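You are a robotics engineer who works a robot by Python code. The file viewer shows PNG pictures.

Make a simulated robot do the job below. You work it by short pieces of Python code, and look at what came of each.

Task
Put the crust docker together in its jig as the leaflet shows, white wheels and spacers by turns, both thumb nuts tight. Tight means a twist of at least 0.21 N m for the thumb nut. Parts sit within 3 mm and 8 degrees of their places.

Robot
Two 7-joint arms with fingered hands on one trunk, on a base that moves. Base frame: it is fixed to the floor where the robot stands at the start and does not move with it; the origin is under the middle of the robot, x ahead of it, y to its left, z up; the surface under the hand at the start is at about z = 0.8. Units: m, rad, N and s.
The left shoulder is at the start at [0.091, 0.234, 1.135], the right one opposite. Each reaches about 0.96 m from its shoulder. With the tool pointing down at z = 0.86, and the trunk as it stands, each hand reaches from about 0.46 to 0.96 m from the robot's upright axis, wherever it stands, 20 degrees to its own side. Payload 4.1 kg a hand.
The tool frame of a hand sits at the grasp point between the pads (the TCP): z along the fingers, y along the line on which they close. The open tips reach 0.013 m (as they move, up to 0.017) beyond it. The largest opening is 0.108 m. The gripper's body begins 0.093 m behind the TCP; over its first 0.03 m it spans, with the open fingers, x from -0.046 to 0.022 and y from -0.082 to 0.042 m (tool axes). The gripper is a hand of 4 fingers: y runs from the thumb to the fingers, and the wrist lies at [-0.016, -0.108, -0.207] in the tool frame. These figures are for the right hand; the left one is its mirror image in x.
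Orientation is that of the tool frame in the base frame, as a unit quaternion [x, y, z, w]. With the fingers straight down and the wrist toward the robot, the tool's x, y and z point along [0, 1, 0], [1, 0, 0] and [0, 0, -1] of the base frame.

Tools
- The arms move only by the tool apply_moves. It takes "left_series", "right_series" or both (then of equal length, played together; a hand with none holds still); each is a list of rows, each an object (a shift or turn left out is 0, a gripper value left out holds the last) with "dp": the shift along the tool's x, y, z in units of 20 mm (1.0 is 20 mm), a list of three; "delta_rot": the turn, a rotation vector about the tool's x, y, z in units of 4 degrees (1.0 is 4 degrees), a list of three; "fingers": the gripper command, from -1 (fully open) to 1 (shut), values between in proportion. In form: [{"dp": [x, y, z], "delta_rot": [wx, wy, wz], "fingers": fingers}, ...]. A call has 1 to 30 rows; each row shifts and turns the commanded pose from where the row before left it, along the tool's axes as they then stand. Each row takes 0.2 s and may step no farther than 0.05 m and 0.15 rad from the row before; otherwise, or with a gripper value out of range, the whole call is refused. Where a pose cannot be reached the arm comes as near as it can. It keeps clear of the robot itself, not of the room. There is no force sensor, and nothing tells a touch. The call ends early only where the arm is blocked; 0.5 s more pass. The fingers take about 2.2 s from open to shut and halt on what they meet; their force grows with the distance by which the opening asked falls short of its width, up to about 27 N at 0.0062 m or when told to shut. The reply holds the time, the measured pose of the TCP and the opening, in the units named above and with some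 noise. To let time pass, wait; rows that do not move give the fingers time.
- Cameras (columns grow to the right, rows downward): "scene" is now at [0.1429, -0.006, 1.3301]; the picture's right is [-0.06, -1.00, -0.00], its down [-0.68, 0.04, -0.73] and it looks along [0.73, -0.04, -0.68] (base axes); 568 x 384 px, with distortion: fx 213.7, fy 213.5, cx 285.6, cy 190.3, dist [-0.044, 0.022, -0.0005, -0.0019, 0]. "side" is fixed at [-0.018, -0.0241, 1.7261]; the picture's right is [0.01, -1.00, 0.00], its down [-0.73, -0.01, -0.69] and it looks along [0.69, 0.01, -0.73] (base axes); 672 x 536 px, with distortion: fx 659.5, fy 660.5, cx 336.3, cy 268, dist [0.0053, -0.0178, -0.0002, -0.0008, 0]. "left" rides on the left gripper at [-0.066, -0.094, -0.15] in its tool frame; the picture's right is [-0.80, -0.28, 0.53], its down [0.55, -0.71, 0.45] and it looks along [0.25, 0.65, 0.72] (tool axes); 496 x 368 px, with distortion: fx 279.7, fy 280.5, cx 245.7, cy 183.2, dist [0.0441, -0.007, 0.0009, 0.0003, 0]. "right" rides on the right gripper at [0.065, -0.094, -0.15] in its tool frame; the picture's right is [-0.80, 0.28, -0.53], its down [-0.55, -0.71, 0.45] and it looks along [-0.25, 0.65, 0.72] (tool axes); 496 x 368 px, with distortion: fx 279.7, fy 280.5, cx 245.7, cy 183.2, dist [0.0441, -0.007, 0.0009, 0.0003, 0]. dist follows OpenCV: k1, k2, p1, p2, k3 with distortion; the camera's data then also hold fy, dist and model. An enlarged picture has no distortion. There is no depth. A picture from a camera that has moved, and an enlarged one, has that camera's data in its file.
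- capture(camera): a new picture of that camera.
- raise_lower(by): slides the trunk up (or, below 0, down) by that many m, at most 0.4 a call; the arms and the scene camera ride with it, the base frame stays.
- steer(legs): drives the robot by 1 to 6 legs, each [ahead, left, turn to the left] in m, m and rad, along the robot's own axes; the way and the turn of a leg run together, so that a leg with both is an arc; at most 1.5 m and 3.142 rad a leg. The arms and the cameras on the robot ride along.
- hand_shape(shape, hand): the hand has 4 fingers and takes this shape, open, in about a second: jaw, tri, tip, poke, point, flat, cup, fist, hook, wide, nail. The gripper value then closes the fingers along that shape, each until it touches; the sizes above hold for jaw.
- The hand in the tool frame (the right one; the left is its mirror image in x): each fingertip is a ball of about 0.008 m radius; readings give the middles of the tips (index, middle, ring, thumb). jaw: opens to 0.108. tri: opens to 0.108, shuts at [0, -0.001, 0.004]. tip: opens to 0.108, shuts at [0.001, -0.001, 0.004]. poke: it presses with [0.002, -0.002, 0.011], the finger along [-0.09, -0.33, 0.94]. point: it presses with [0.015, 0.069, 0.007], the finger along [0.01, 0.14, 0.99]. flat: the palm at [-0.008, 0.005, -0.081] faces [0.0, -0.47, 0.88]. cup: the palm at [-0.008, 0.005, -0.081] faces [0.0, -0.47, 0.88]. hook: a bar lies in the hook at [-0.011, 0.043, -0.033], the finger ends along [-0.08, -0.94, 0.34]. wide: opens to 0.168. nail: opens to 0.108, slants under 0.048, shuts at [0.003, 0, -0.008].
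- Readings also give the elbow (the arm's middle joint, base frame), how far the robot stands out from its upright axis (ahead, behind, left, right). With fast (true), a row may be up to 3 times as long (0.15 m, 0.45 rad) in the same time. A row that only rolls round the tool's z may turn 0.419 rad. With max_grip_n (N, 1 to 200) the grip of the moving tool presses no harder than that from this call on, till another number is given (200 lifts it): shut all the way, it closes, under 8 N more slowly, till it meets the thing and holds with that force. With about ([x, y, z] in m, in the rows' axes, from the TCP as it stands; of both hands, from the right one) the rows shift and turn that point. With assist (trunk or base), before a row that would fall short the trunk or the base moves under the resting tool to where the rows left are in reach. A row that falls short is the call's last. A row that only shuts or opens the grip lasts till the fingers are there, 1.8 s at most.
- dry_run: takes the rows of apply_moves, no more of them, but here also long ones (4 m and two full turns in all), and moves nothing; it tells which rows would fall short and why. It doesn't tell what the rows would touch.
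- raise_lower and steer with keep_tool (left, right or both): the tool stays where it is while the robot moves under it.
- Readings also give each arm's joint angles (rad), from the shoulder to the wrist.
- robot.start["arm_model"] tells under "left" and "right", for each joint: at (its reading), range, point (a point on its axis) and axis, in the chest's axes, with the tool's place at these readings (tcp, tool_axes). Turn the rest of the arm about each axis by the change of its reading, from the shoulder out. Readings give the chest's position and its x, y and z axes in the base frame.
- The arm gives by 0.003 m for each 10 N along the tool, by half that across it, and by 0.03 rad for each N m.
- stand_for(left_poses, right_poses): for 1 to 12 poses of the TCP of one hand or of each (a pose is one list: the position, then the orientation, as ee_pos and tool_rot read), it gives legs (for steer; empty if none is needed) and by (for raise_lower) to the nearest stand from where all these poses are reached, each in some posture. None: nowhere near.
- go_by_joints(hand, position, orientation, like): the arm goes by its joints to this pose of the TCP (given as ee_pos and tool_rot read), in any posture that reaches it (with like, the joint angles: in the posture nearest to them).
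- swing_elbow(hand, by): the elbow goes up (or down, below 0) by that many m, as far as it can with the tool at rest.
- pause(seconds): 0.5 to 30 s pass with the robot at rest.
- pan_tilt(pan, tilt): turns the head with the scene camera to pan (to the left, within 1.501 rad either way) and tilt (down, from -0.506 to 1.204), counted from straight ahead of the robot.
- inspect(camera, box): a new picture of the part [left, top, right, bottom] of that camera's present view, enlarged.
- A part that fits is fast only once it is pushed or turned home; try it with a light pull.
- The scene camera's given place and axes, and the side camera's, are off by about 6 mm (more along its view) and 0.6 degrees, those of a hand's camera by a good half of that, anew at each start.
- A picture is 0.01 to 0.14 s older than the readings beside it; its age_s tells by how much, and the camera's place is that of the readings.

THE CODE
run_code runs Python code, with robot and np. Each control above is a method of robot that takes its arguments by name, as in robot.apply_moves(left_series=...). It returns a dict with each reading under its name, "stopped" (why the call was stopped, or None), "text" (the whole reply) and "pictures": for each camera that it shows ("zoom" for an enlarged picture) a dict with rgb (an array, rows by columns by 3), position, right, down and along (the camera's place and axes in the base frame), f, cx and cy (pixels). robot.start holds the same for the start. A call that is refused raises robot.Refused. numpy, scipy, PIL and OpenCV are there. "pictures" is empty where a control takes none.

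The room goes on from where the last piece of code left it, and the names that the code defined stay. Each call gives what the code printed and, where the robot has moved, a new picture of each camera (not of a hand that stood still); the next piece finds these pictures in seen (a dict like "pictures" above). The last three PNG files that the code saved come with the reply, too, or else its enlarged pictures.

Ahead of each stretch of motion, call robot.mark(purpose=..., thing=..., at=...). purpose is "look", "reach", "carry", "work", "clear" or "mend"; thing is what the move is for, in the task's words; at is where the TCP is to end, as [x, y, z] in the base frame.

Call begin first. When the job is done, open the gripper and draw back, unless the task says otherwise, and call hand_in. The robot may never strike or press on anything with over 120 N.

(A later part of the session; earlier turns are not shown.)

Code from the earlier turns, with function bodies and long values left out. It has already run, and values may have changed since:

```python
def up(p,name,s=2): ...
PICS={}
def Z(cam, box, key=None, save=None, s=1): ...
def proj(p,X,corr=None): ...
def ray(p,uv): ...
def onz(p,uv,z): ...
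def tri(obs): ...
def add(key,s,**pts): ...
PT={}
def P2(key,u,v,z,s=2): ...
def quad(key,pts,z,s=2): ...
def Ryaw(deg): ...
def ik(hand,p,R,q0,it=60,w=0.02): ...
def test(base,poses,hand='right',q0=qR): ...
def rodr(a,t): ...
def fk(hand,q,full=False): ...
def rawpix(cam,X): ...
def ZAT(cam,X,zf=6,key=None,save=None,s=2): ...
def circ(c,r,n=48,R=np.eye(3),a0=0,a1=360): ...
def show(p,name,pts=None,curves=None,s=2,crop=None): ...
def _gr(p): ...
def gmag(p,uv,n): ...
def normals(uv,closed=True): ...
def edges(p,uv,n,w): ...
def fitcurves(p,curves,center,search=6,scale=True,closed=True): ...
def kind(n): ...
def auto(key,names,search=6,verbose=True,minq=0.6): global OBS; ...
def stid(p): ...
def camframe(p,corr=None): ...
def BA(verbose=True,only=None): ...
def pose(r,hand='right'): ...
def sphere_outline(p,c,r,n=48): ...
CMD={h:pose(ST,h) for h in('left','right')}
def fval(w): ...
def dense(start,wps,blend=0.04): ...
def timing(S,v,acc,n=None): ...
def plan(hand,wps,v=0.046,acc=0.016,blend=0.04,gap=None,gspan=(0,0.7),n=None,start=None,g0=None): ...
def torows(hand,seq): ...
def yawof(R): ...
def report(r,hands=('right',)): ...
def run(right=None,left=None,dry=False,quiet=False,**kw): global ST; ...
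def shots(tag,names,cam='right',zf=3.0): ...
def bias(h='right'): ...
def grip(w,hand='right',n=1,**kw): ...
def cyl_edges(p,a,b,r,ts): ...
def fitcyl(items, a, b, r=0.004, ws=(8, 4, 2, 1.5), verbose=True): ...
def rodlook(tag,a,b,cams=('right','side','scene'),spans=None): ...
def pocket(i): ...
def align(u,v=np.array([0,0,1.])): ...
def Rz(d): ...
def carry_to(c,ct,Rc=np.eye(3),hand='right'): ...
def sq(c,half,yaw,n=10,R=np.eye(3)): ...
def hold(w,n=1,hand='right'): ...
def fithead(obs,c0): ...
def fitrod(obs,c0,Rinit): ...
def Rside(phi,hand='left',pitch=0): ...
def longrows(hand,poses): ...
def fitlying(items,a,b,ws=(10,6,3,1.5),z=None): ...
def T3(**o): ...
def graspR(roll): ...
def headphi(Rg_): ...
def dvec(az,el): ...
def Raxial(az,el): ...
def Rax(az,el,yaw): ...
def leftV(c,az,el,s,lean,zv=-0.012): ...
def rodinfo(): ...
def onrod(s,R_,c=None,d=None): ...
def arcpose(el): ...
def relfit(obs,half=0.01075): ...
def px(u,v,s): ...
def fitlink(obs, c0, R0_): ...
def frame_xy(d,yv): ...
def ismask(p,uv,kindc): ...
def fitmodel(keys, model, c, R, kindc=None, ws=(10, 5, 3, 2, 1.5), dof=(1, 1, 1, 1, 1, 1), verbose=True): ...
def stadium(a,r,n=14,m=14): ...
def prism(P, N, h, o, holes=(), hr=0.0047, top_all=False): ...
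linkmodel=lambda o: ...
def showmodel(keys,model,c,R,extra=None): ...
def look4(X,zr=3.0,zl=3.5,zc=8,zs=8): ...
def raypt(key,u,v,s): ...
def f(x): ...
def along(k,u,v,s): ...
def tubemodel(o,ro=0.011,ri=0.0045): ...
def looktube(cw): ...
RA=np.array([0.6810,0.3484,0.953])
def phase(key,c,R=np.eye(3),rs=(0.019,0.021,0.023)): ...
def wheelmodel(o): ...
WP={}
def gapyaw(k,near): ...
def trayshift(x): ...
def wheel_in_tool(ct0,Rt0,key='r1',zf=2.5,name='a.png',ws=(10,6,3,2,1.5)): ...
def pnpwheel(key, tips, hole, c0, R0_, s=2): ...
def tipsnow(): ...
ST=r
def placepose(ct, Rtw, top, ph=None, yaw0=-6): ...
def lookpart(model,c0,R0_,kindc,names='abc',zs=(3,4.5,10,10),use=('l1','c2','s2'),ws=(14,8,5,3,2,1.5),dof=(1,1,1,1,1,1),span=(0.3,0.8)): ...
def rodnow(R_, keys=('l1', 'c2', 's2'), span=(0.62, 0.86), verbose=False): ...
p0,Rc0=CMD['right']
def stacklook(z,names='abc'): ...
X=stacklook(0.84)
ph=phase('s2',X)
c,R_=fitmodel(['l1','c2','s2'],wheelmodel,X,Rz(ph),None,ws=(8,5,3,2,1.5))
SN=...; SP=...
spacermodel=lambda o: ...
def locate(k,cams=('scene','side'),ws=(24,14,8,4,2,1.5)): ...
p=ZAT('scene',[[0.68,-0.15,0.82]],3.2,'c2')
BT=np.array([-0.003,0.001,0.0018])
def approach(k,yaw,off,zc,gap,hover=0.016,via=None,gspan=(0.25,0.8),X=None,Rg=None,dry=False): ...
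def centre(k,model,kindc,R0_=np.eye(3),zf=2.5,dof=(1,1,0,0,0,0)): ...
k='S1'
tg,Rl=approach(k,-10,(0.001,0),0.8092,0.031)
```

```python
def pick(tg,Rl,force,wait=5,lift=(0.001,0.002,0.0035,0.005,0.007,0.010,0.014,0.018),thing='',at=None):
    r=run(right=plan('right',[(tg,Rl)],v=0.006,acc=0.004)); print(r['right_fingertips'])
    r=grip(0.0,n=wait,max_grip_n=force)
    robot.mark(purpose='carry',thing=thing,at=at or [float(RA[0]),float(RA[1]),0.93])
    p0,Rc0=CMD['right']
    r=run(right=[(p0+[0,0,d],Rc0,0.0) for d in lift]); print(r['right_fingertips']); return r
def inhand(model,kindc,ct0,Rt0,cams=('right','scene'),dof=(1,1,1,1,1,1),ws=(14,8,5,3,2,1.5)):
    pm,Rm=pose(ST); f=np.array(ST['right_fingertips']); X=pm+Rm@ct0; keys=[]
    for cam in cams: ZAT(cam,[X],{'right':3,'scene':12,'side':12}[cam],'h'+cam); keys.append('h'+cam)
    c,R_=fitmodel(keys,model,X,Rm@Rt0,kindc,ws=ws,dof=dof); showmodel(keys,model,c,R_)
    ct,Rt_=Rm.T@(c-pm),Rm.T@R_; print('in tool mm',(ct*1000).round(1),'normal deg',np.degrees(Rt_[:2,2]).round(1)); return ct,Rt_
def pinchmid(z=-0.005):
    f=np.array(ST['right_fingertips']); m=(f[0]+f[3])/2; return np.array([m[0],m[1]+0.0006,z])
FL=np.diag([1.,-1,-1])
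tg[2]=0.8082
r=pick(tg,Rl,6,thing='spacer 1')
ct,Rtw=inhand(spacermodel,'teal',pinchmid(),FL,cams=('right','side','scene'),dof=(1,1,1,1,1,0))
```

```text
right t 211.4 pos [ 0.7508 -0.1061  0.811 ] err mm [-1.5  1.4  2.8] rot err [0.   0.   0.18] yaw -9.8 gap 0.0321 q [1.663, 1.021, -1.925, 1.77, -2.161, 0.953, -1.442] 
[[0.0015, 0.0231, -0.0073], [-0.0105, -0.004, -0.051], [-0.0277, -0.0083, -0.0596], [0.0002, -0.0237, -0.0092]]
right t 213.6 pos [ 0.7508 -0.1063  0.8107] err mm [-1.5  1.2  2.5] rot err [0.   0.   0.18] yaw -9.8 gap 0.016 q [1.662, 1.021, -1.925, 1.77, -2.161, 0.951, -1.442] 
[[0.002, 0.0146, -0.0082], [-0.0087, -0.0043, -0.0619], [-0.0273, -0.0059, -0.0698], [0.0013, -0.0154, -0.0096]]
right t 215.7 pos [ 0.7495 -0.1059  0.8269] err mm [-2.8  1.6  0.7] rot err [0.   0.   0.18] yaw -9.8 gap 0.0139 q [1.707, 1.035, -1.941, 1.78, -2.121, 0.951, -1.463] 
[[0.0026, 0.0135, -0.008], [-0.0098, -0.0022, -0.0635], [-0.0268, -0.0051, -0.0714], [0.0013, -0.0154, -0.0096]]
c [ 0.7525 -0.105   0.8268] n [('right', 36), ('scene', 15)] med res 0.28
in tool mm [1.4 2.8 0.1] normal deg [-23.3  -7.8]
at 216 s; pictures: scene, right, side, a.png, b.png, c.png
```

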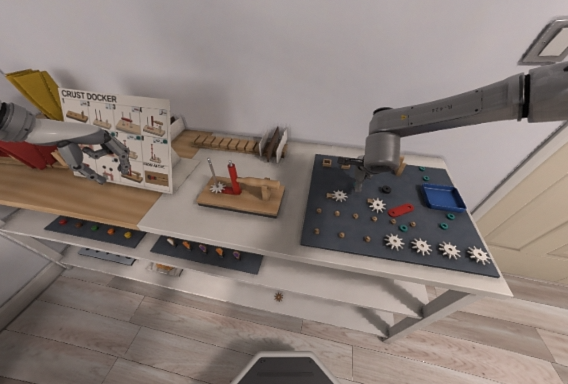

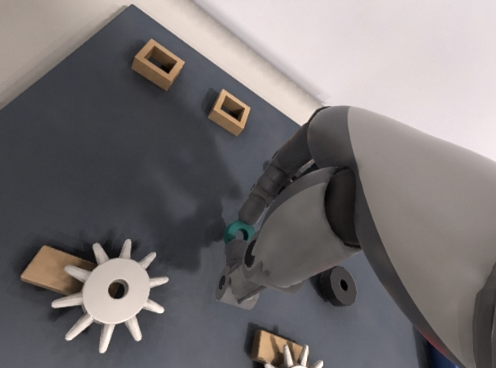

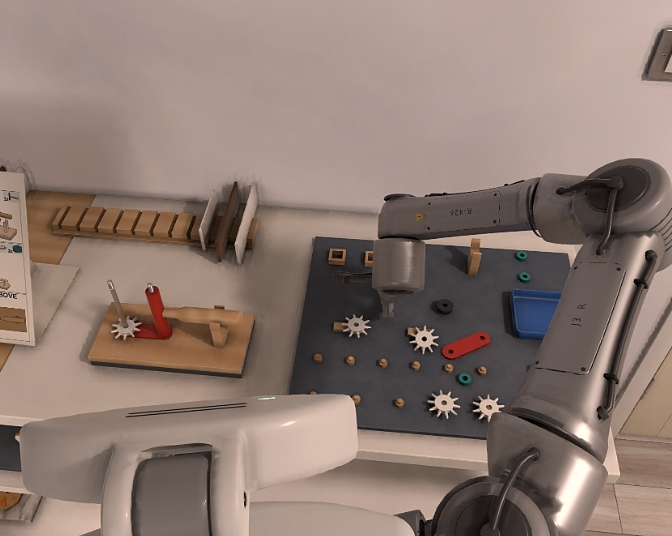

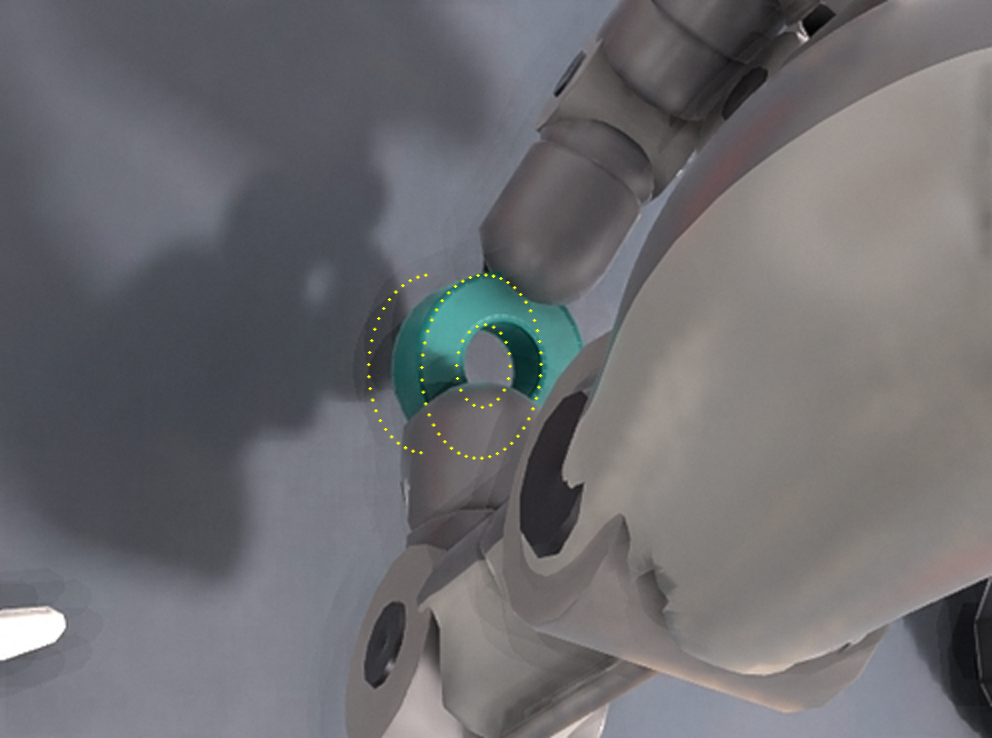

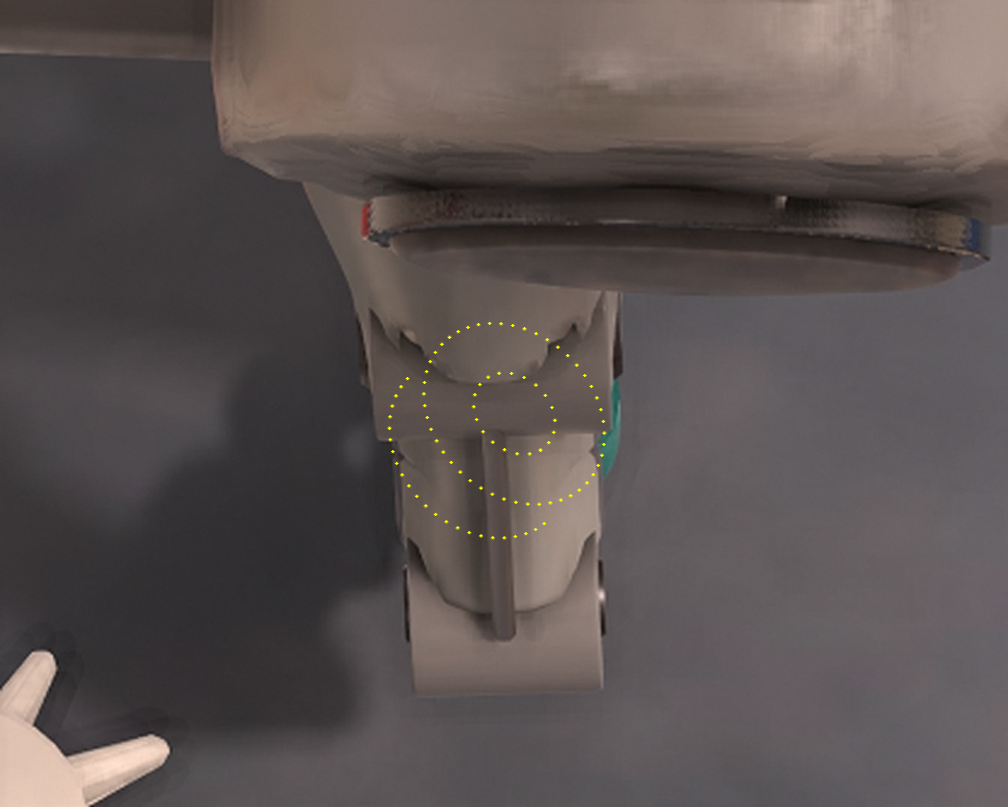

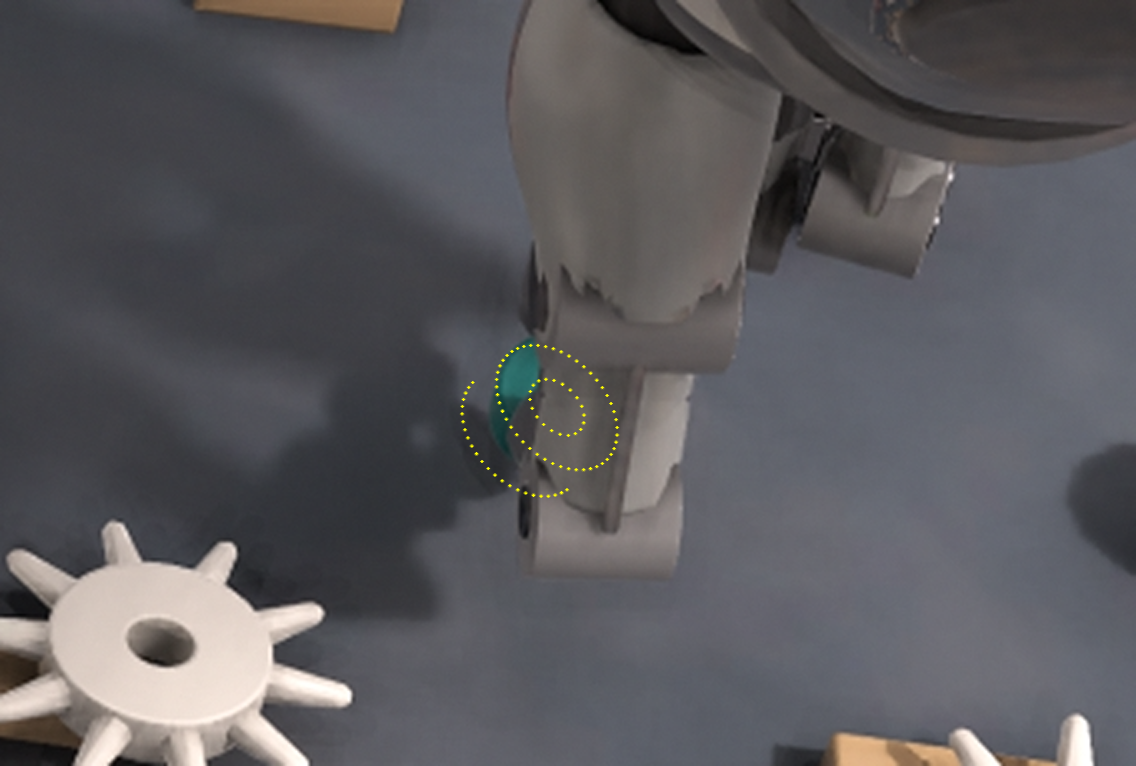

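```python
def score(keys,model,c,R,kindc):
    s=0
    for k in keys:
        p=PICS[k]; o=camframe(p)[0]; P,T,N=model(R.T@(o-c)); Xw=c+P@R.T; uv=proj(p,Xw)
        t=proj(p,Xw+1e-4*T@R.T)-uv; n=np.stack([t[:,1],-t[:,0]],1); n/=np.linalg.norm(n,axis=1)[:,None]+1e-12
        n*=np.sign(((proj(p,Xw+1e-4*N@R.T)-uv)*n).sum(1))[:,None]
        tt,gm=edges(p,uv,n,2.5); s+=((np.abs(tt)<1.0)*np.minimum(np.sqrt(gm/8),1)*ismask(p,uv-2*n,kindc)).sum()
    return s
def multifit(keys,model,kindc,starts,**kw):
    best=None
    for c0,R0_ in starts:
        try: c,R_=fitmodel(keys,model,c0,R0_,kindc,verbose=False,**kw)
        except Exception: continue
        sc=score(keys,model,c,R_,kindc)
        if best is None or sc>best[0]: best=(sc,c,R_)
    print('score',round(best[0],1)); return best[1:]
def spacer_in_hand():
    pm,Rm=pose(ST); m=pinchmid(-0.002); ZAT('right',[pm+Rm@m],4.5,'hr')
    starts=[(pm+Rm@(m+[dx,0,dz]),Rm@align(np.array([0,0,-1.]),np.array([np.sin(np.radians(tx)),0,-np.cos(np.radians(tx))]))@FL) for tx in(0,10,20) for dx in(-0.001,0.001) for dz in(-0.002,0.001)]
    c,R_=multifit(['hr'],spacermodel,'teal',starts,ws=(12,8,5,3,2,1.5),dof=(1,1,1,1,1,0)); showmodel(['hr'],spacermodel,c,R_)
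    ct,Rt_=Rm.T@(c-pm),Rm.T@R_; print('in tool mm',(ct*1000).round(1),'normal deg',np.degrees(Rt_[:2,2]).round(1)); return ct,Rt_
ct,Rtw=spacer_in_hand()
```

```text
score 33.9
in tool mm [ 0.5  2.4 -3.5] normal deg [ -1.8 -13.8]
at 216 s; pictures: a.png
```

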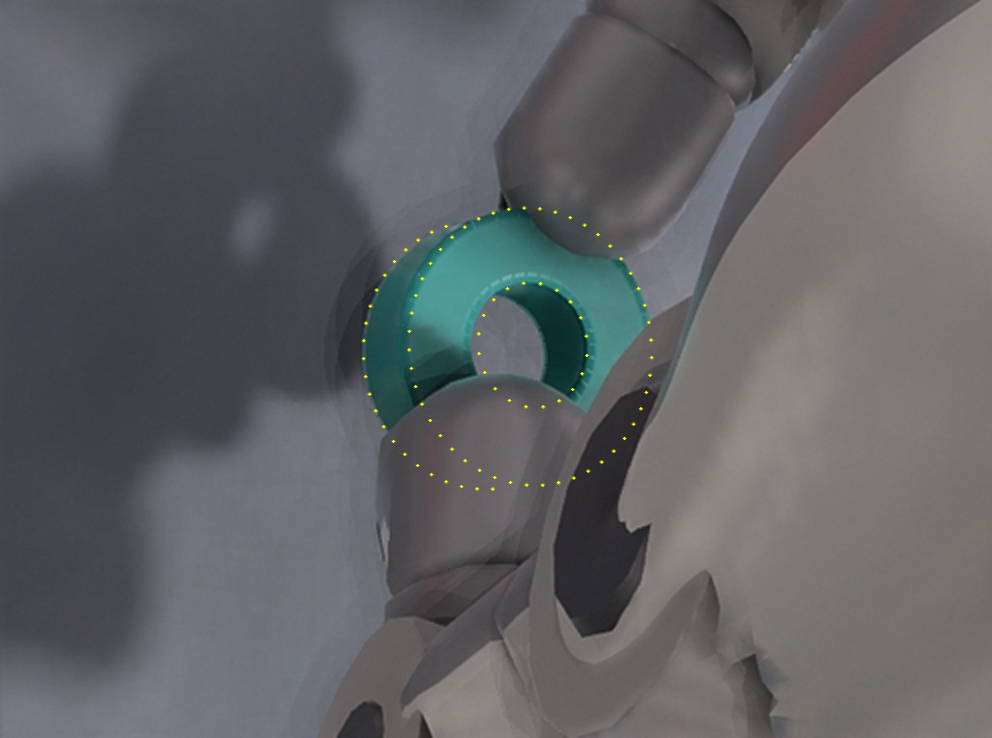

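```python
r=robot.pause(seconds=1.5); ST=r; print(r['right_fingertips'])
ct,Rtw=spacer_in_hand()
```

```text
[[0.0021, 0.0143, -0.0085], [-0.0098, -0.0022, -0.0635], [-0.0268, -0.0051, -0.0714], [0.0013, -0.0154, -0.0096]]
score 31.9
in tool mm [ 0.7  2.4 -3.8] normal deg [  1.2 -10.3]
at 217 s; pictures: scene, side, a.png
```

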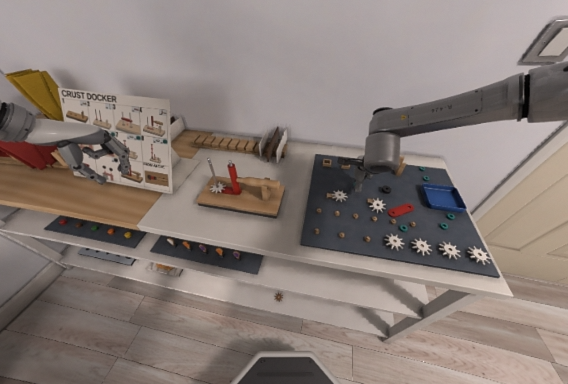

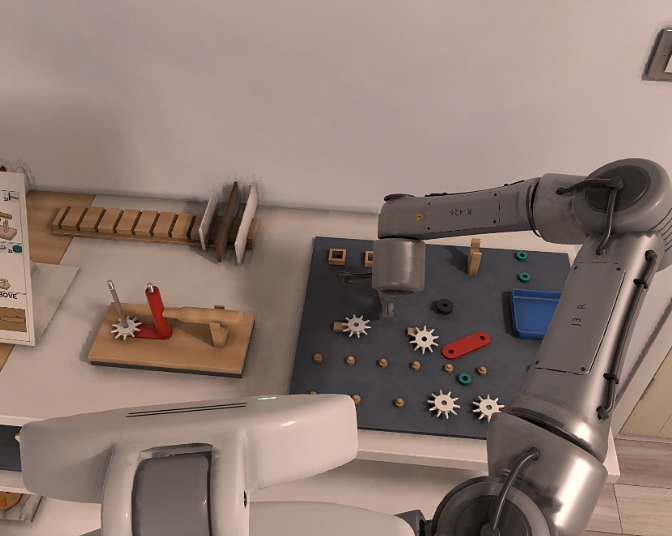

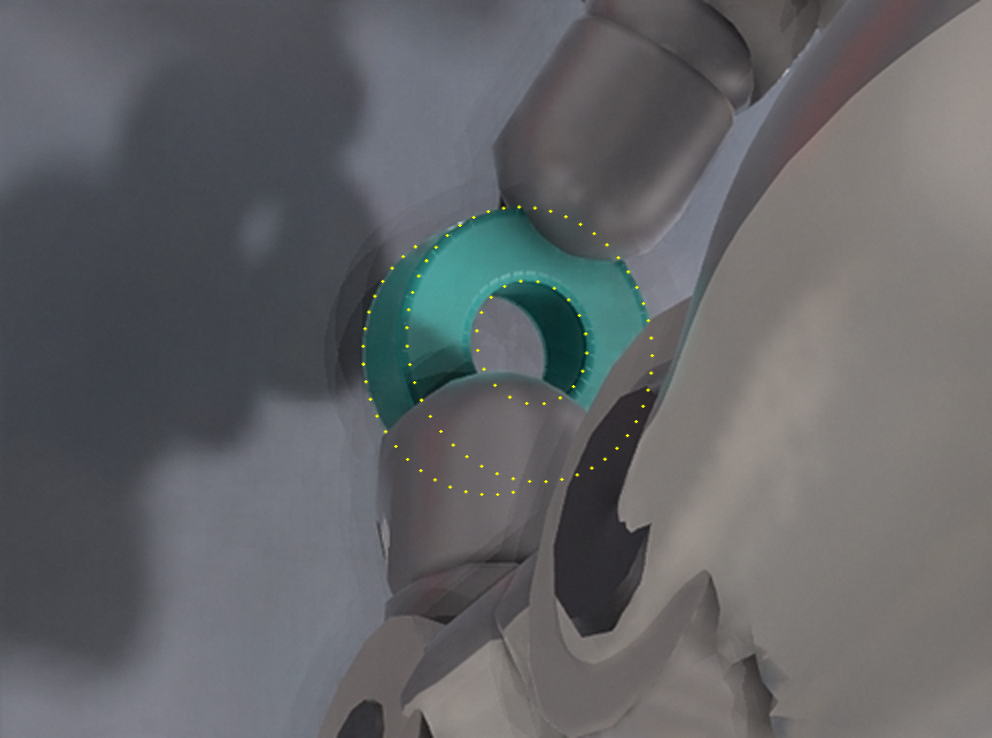

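```python
ct=np.array([0.001,0.0005,-0.003]); Rtw=align(np.array([0,0,-1.]),np.array([0,-np.sin(np.radians(12)),-np.cos(np.radians(12))]))@FL
def carry(ct,Rtw,ph=None,yaw0=-8,h=0.019):
    tg,Rt=placepose(ct,Rtw,RA+[0,0,h],ph,yaw0)
    p0,Rc0=CMD['right']; d=(tg-p0)*[1,1,0]; d/=np.linalg.norm(d)
    seq=plan('right',[(p0*[1,1,0]+d*0.04+[0,0,0.985],Rc0,0.11),(tg+[0,0,0.021],Rt,0.025),(tg,Rt)],v=0.045,acc=0.011)
    r=run(right=seq); print(r['right_fingertips']); return pose(ST)
pm,Rm=carry(ct,Rtw,h=0.02)
def lookspacer(c0,R0_,span=(0.62,0.86)):
    X=np.array(c0)+[0,0,-0.012]
    ZAT('right',[c0],4.5,'r1'); ZAT('left',[X],5.5,'l1'); ZAT('scene',[X],12,'c2'); ZAT('side',[X],12,'s2')
    starts=[(c0+np.array(d),R0_) for d in[(0,0,0),(0.0015,0,0),(-0.0015,0,0),(0,0,0.002),(0,0,-0.002)]]
    c,R_=multifit(['l1','c2','s2'],spacermodel,'teal',starts,ws=(12,8,5,3,2,1.5),dof=(1,1,1,1,1,0))
    showmodel(['r1','l1','c2'],spacermodel,c,R_,{'rA':RA}); a=rodnow(RA,span=span)
    print('rod',a,'bottom-rod',((c-0.008*R_[:,2]-a)*1000).round(1),'tilt',np.degrees(R_[:2,2]).round(1)); return c,R_,a
c,R_,a=lookspacer(pm+Rm@ct,Rm@Rtw); print(Rm.T@(c-pm),np.degrees((Rm.T@R_)[:2,2]))
```

```text
right t 221.3 pos [0.6813 0.3492 0.9696] err mm [-1.2  2.8  0.9] rot err [-0.33  0.07  0.13] yaw -7.9 gap 0.013 q [1.962, 0.089, -1.632, 0.831, -1.478, 1.365, -1.756] 
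[[0.0021, 0.0143, -0.0085], [-0.0098, -0.0022, -0.0635], [-0.0268, -0.0051, -0.0714], [0.0018, -0.0142, -0.0086]]
score 76.0
rod [0.6802 0.3481 0.953 ] bottom-rod [ 2.2  0.8 14. ] tilt [-1.1  4.9]
[ 0.0005 -0.0003 -0.0055] [  4.3653 -13.6391]
at 221 s; pictures: scene, right, side, a.png, b.png, c.png
```

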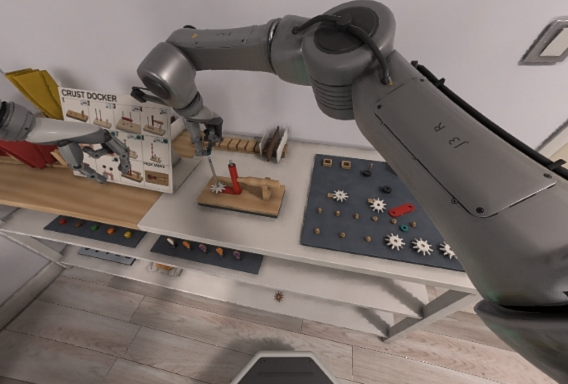

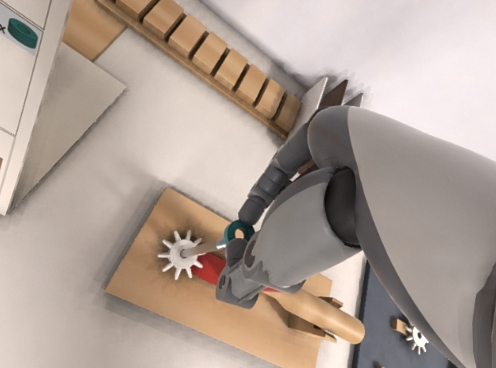

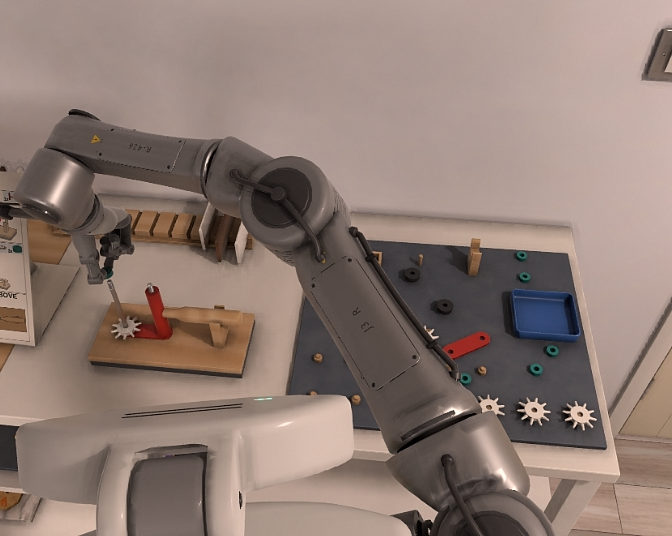

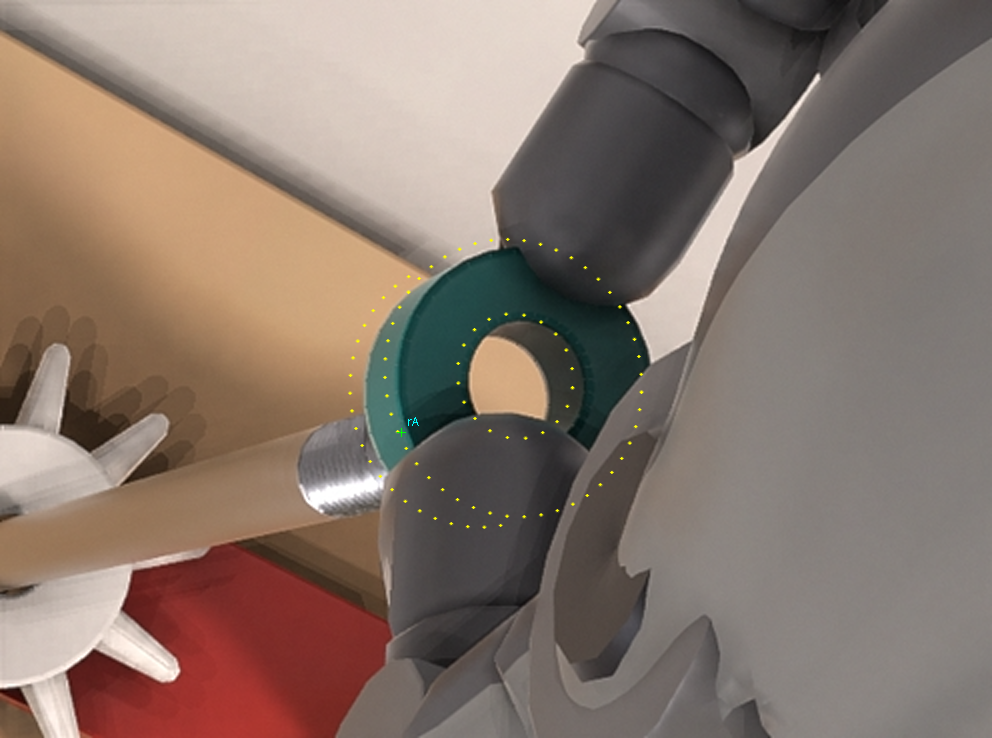

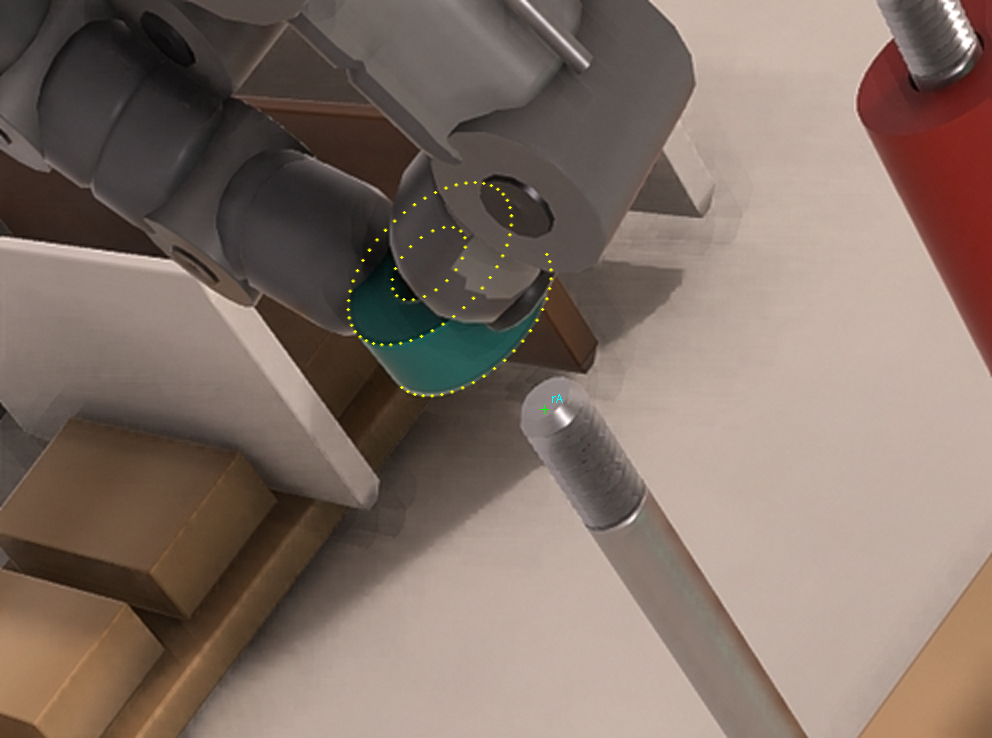

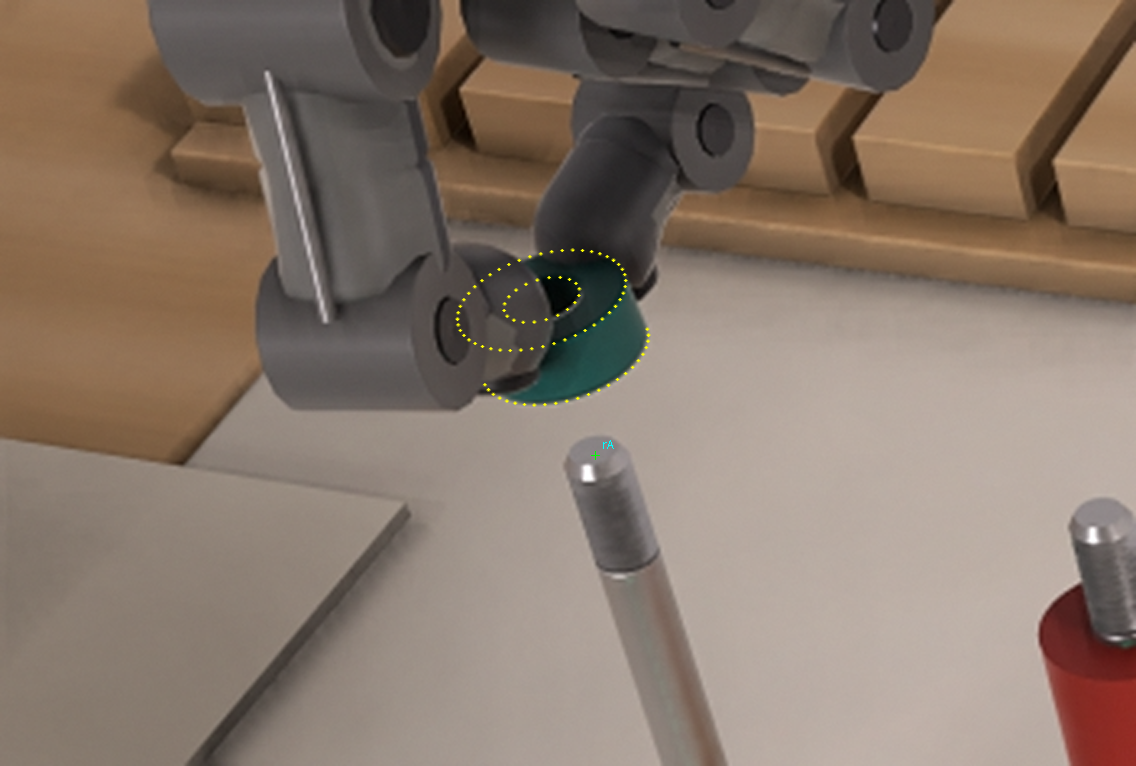

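```python
def thread(c,R_,a,H=0.008,depth=0.007):
    b=c-H*R_[:,2]; h=(b-a)[2]; Rc=align(R_[:,2],np.array([0,0,1.]))
    q,Rn=carry_to(b,a+[0,0,h],Rc); p0,Rc0=CMD['right']
    seq=plan('right',[(q+[0,0,-(h-0.004)],Rn)],v=0.006,acc=0.004)
    seq+=[(q+[0,0,-(h+d)],Rn,0.0) for d in(-0.0025,-0.0005,0.002,0.0045,depth)]
    r=run(right=seq); print(r['right_fingertips']); return a+[0,0,H-depth],Rc@R_
c,R_=thread(c,R_,a)
c,R_,a=lookspacer(c,R_,span=(0.68,0.82))
```

```text
right t 224.2 pos [0.6777 0.3473 0.9482] err mm [-2.6  1.9  0.8] rot err [-0.11  0.24 -0.08] yaw -7.0 gap 0.0129 q [1.913, 0.143, -1.623, 0.934, -1.494, 1.272, -1.677] 
[[0.0021, 0.0143, -0.0085], [-0.0098, -0.0022, -0.0635], [-0.0268, -0.0051, -0.0714], [0.0018, -0.0142, -0.0086]]
score 73.0
rod [0.6802 0.3481 0.953 ] bottom-rod [-0.8 -0.7 -7.2] tilt [ 0.6 -0. ]
at 224 s; pictures: scene, right, side, a.png, b.png, c.png
```

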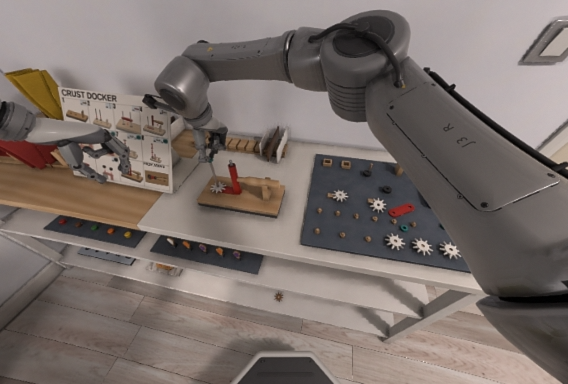

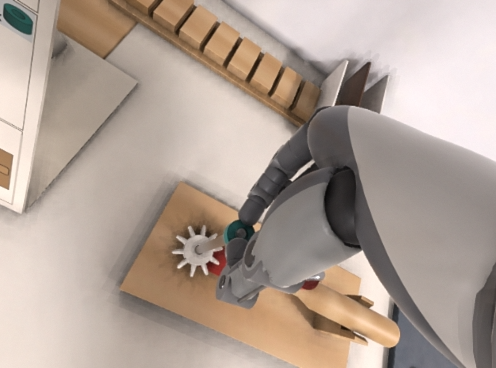

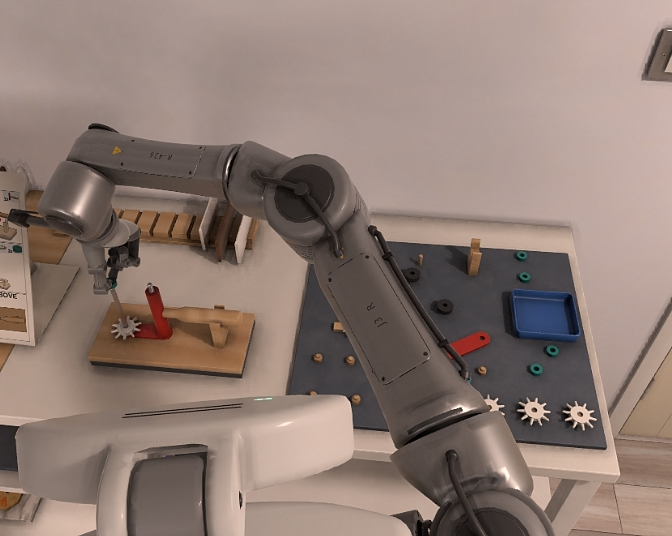

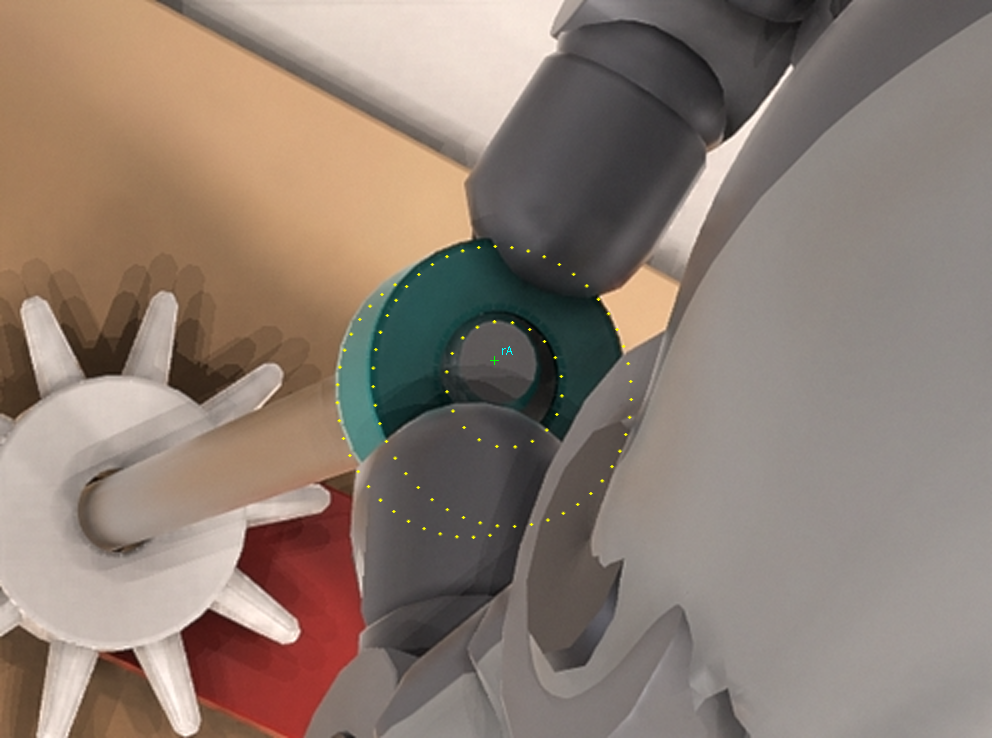

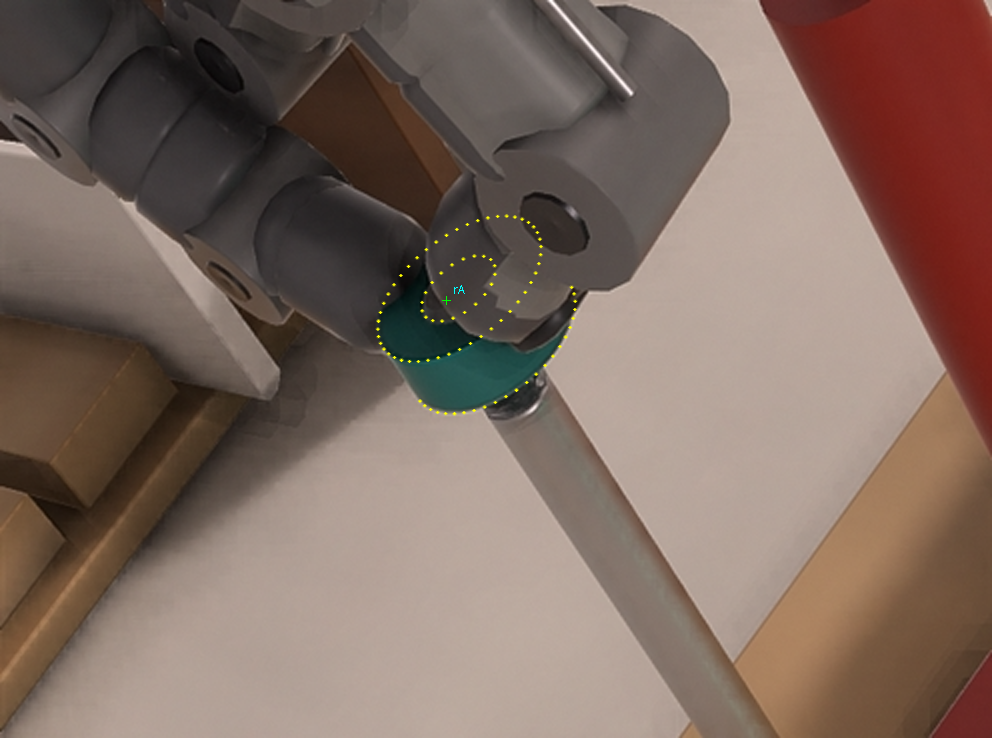

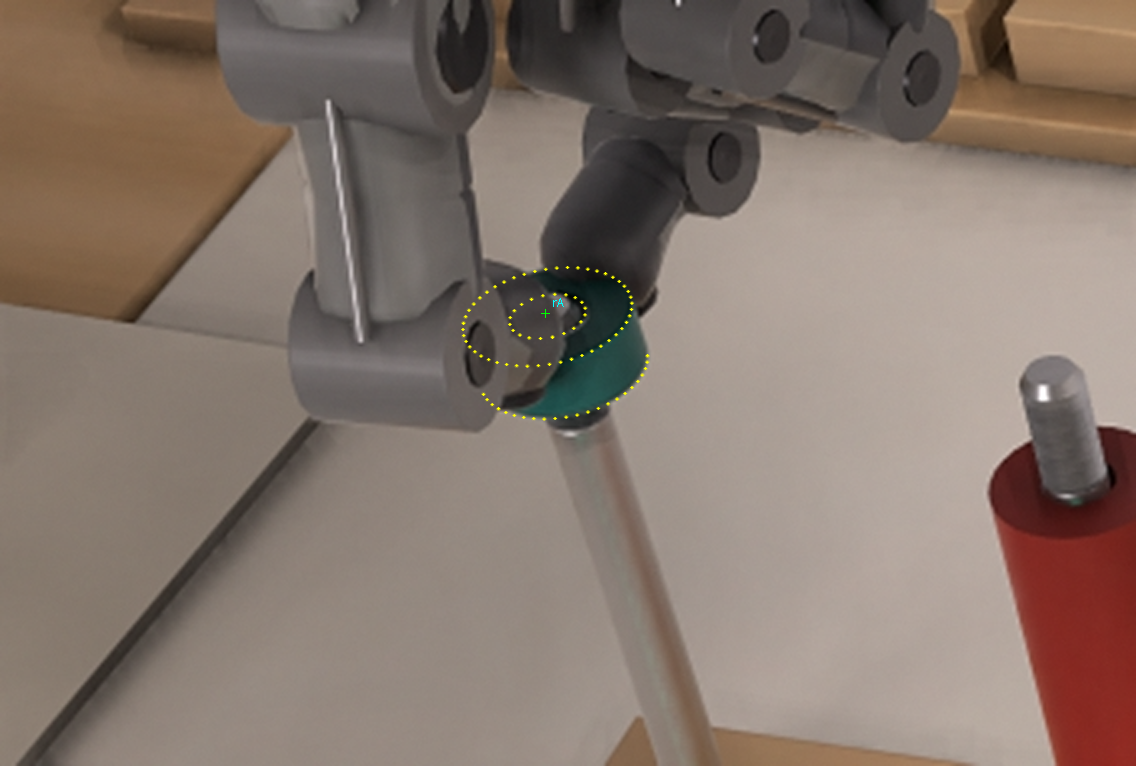

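```python
import inspect as _i
robot.mark(purpose='carry',thing='spacer',at=[float(RA[0]),float(RA[1]),0.939])
p0,Rc0=CMD['right']
r=run(right=[(p0+[0,0,-d],Rc0,0.0) for d in(0.002,0.005,0.008,0.009)]); print(r['right_fingertips'])
robot.mark(purpose='clear',thing='spacer',at=[float(RA[0]),float(RA[1]),0.939])
grip(0.046)
stacklook(0.848)
```

```text
right t 225.5 pos [0.6772 0.3449 0.9393] err mm [-3.1 -0.5  0.9] rot err [-0.11  0.24 -0.08] yaw -7.0 gap 0.0135 q [1.901, 0.14, -1.63, 0.934, -1.503, 1.262, -1.672] 
[[0.0021, 0.0143, -0.0085], [-0.0098, -0.0022, -0.0635], [-0.0268, -0.0051, -0.0714], [0.0018, -0.0142, -0.0086]]
right t 227.2 pos [0.6772 0.3449 0.9394] err mm [-3.1 -0.5  1. ] rot err [-0.11  0.24 -0.08] yaw -7.0 gap 0.0462 q [1.901, 0.14, -1.63, 0.934, -1.503, 1.262, -1.672] 
[[-0.0003, 0.0314, -0.0071], [-0.0088, -0.0035, -0.0513], [-0.0269, -0.0086, -0.0595], [-0.0016, -0.0309, -0.0087]]
at 227 s; pictures: scene, right, side, a.png, b.png
```

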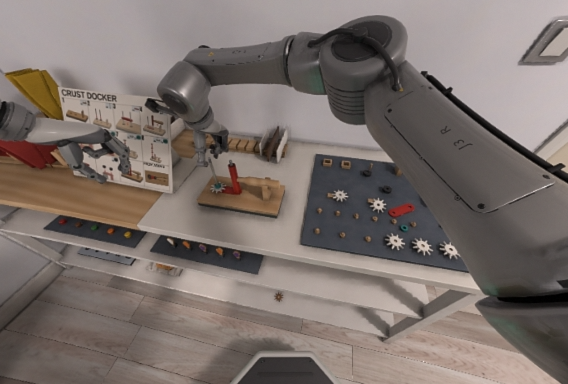

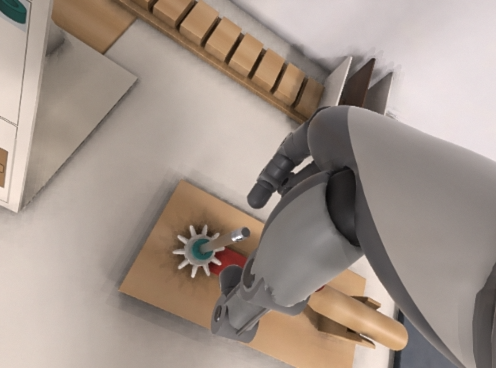

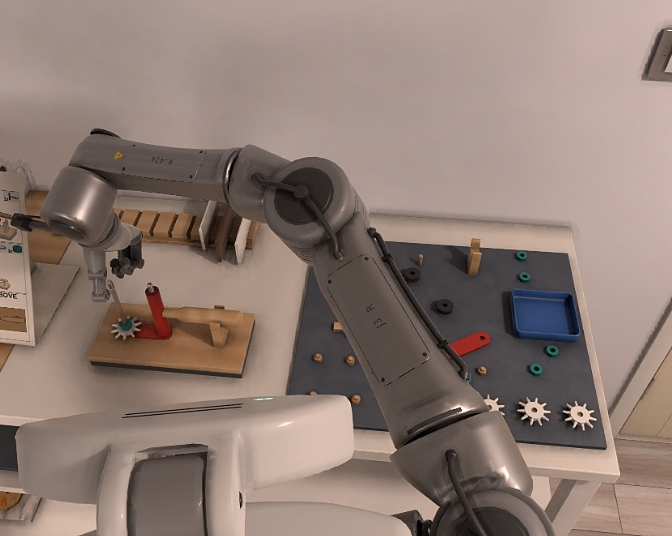

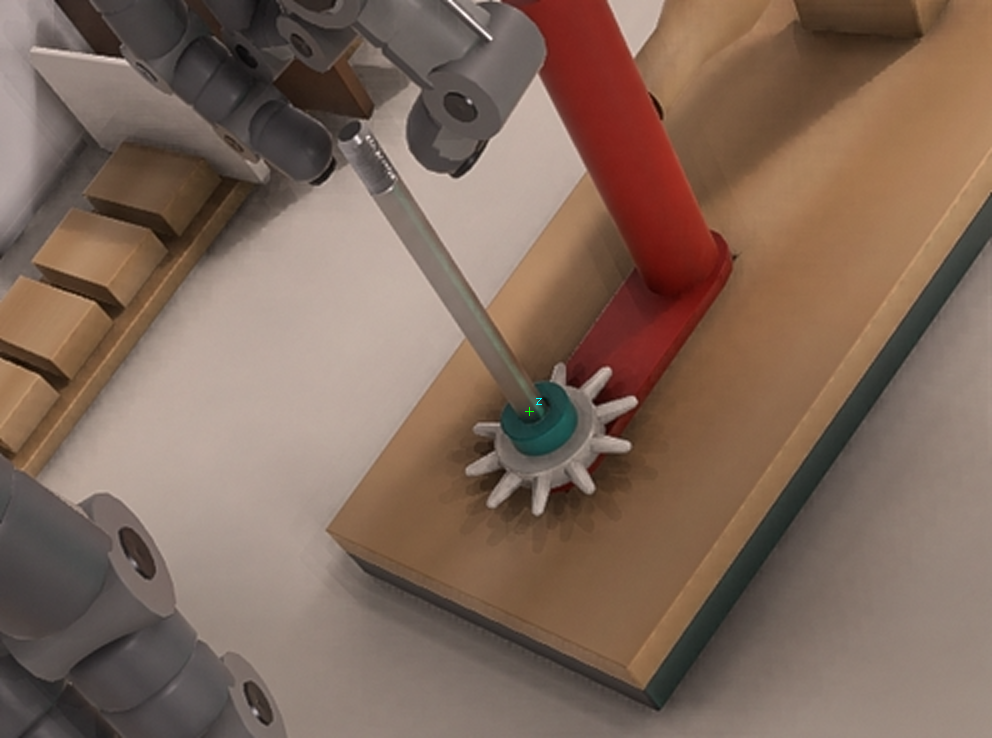

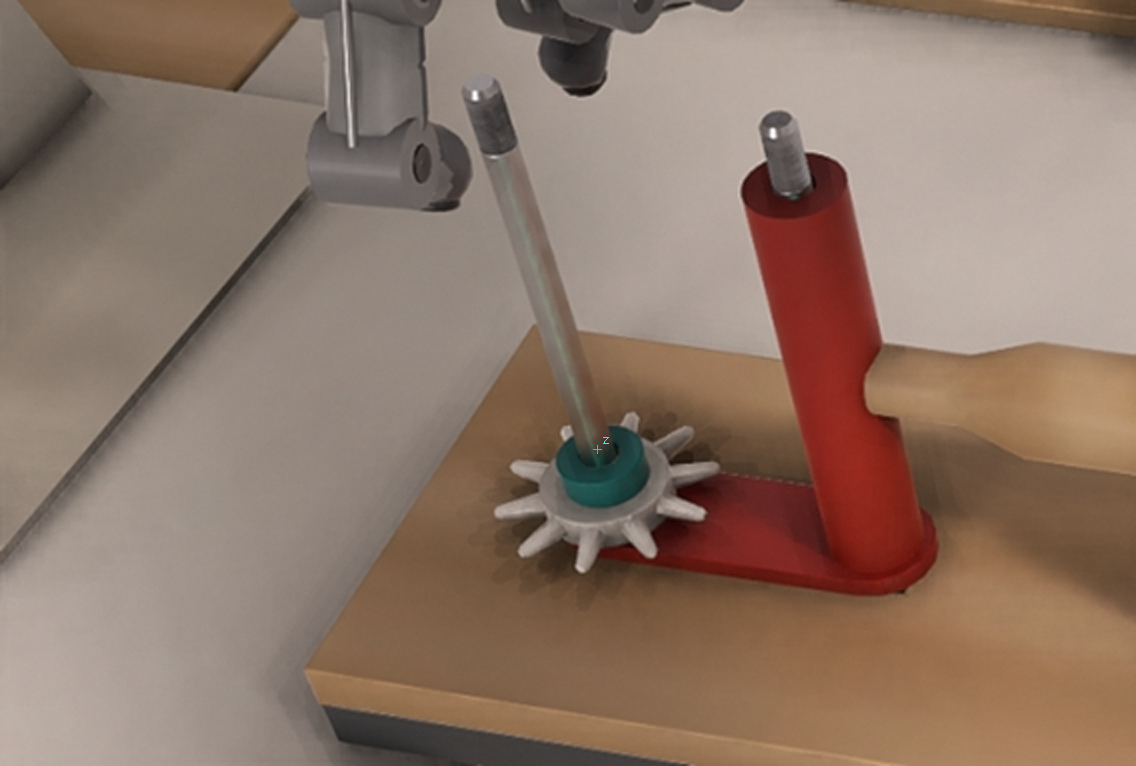

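```python
o=locate('W3',cams=('scene',))
print(PT['W3'],WP['W3'])
yaw=gapyaw('W3',-10)-1; print(yaw)
approach('W3',yaw,(0,0),0.8175,0.046,dry=True)
```

```text
W3 sceneW3 [ 0.5466 -0.1858  0.8256] [ 0.4 -0.5  0. ] 7.4
[ 0.5462 -0.1853  0.8256] (array([ 0.5463, -0.1866,  0.8256]), np.float64(7.596424344757202))
-11.403575655242797
18 rows: every row is in reach
right fingertips at the last pose, as now bent (base frame): [[0.577, -0.191, 0.84], [0.541, -0.193, 0.884], [0.534, -0.21, 0.893], [0.516, -0.181, 0.842]]
at 227 s; pictures: scene, side, 834_zoom.png
```

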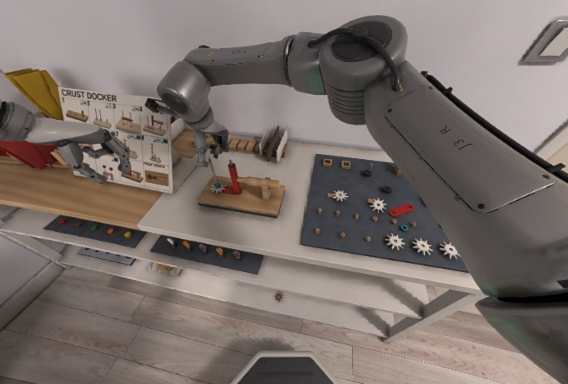

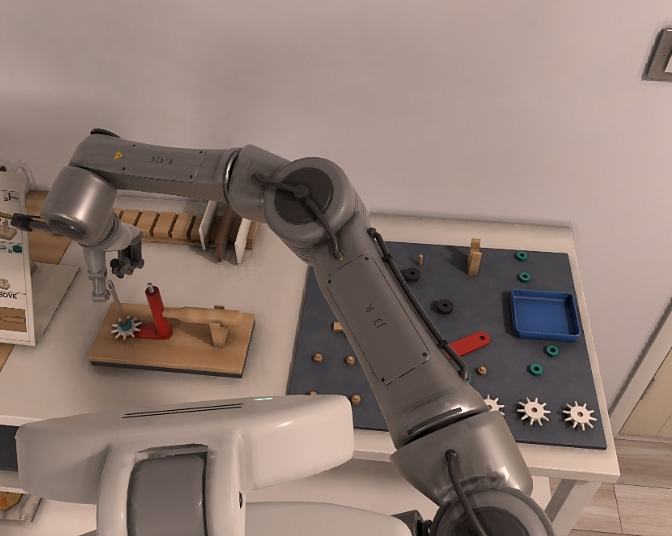

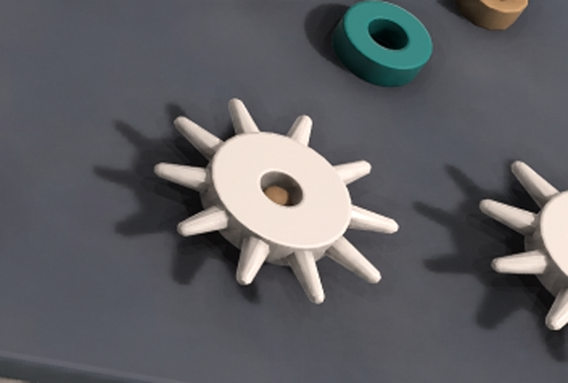

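```python
PT['W3']=np.array([0.5465,-0.1857,0.8256])
robot.mark(purpose='reach',thing='white wheel',at=[0.5465,-0.1857,0.8175])
tg,Rl=approach('W3',yaw,(0,0),0.8175,0.046)
a,b=centre('W3',wheelmodel,'white',Rz(WP['W3'][1]),dof=(1,1,0,0,0,1))
```

```text
right t 231.4 pos [ 0.5465 -0.1862  0.8341] err mm [-3.   0.5  2.4] rot err [ 0.    0.   -0.04] yaw -11.4 gap 0.0472 q [1.728, 1.365, -2.035, 2.478, -2.423, 1.218, -1.107] 
[[-0.0003, 0.0314, -0.0071], [-0.0088, -0.0035, -0.0513], [-0.0269, -0.0086, -0.0595], [-0.0016, -0.0309, -0.0087]]
c [ 0.5464 -0.1853  0.8256] n [('right', 120)] med res 0.22
in tool by hand cam [ 0.9 -0.3  8.5] by FK [ 0.5 -0.1  8.5]
at 231 s; pictures: scene, right, side, a.png
```

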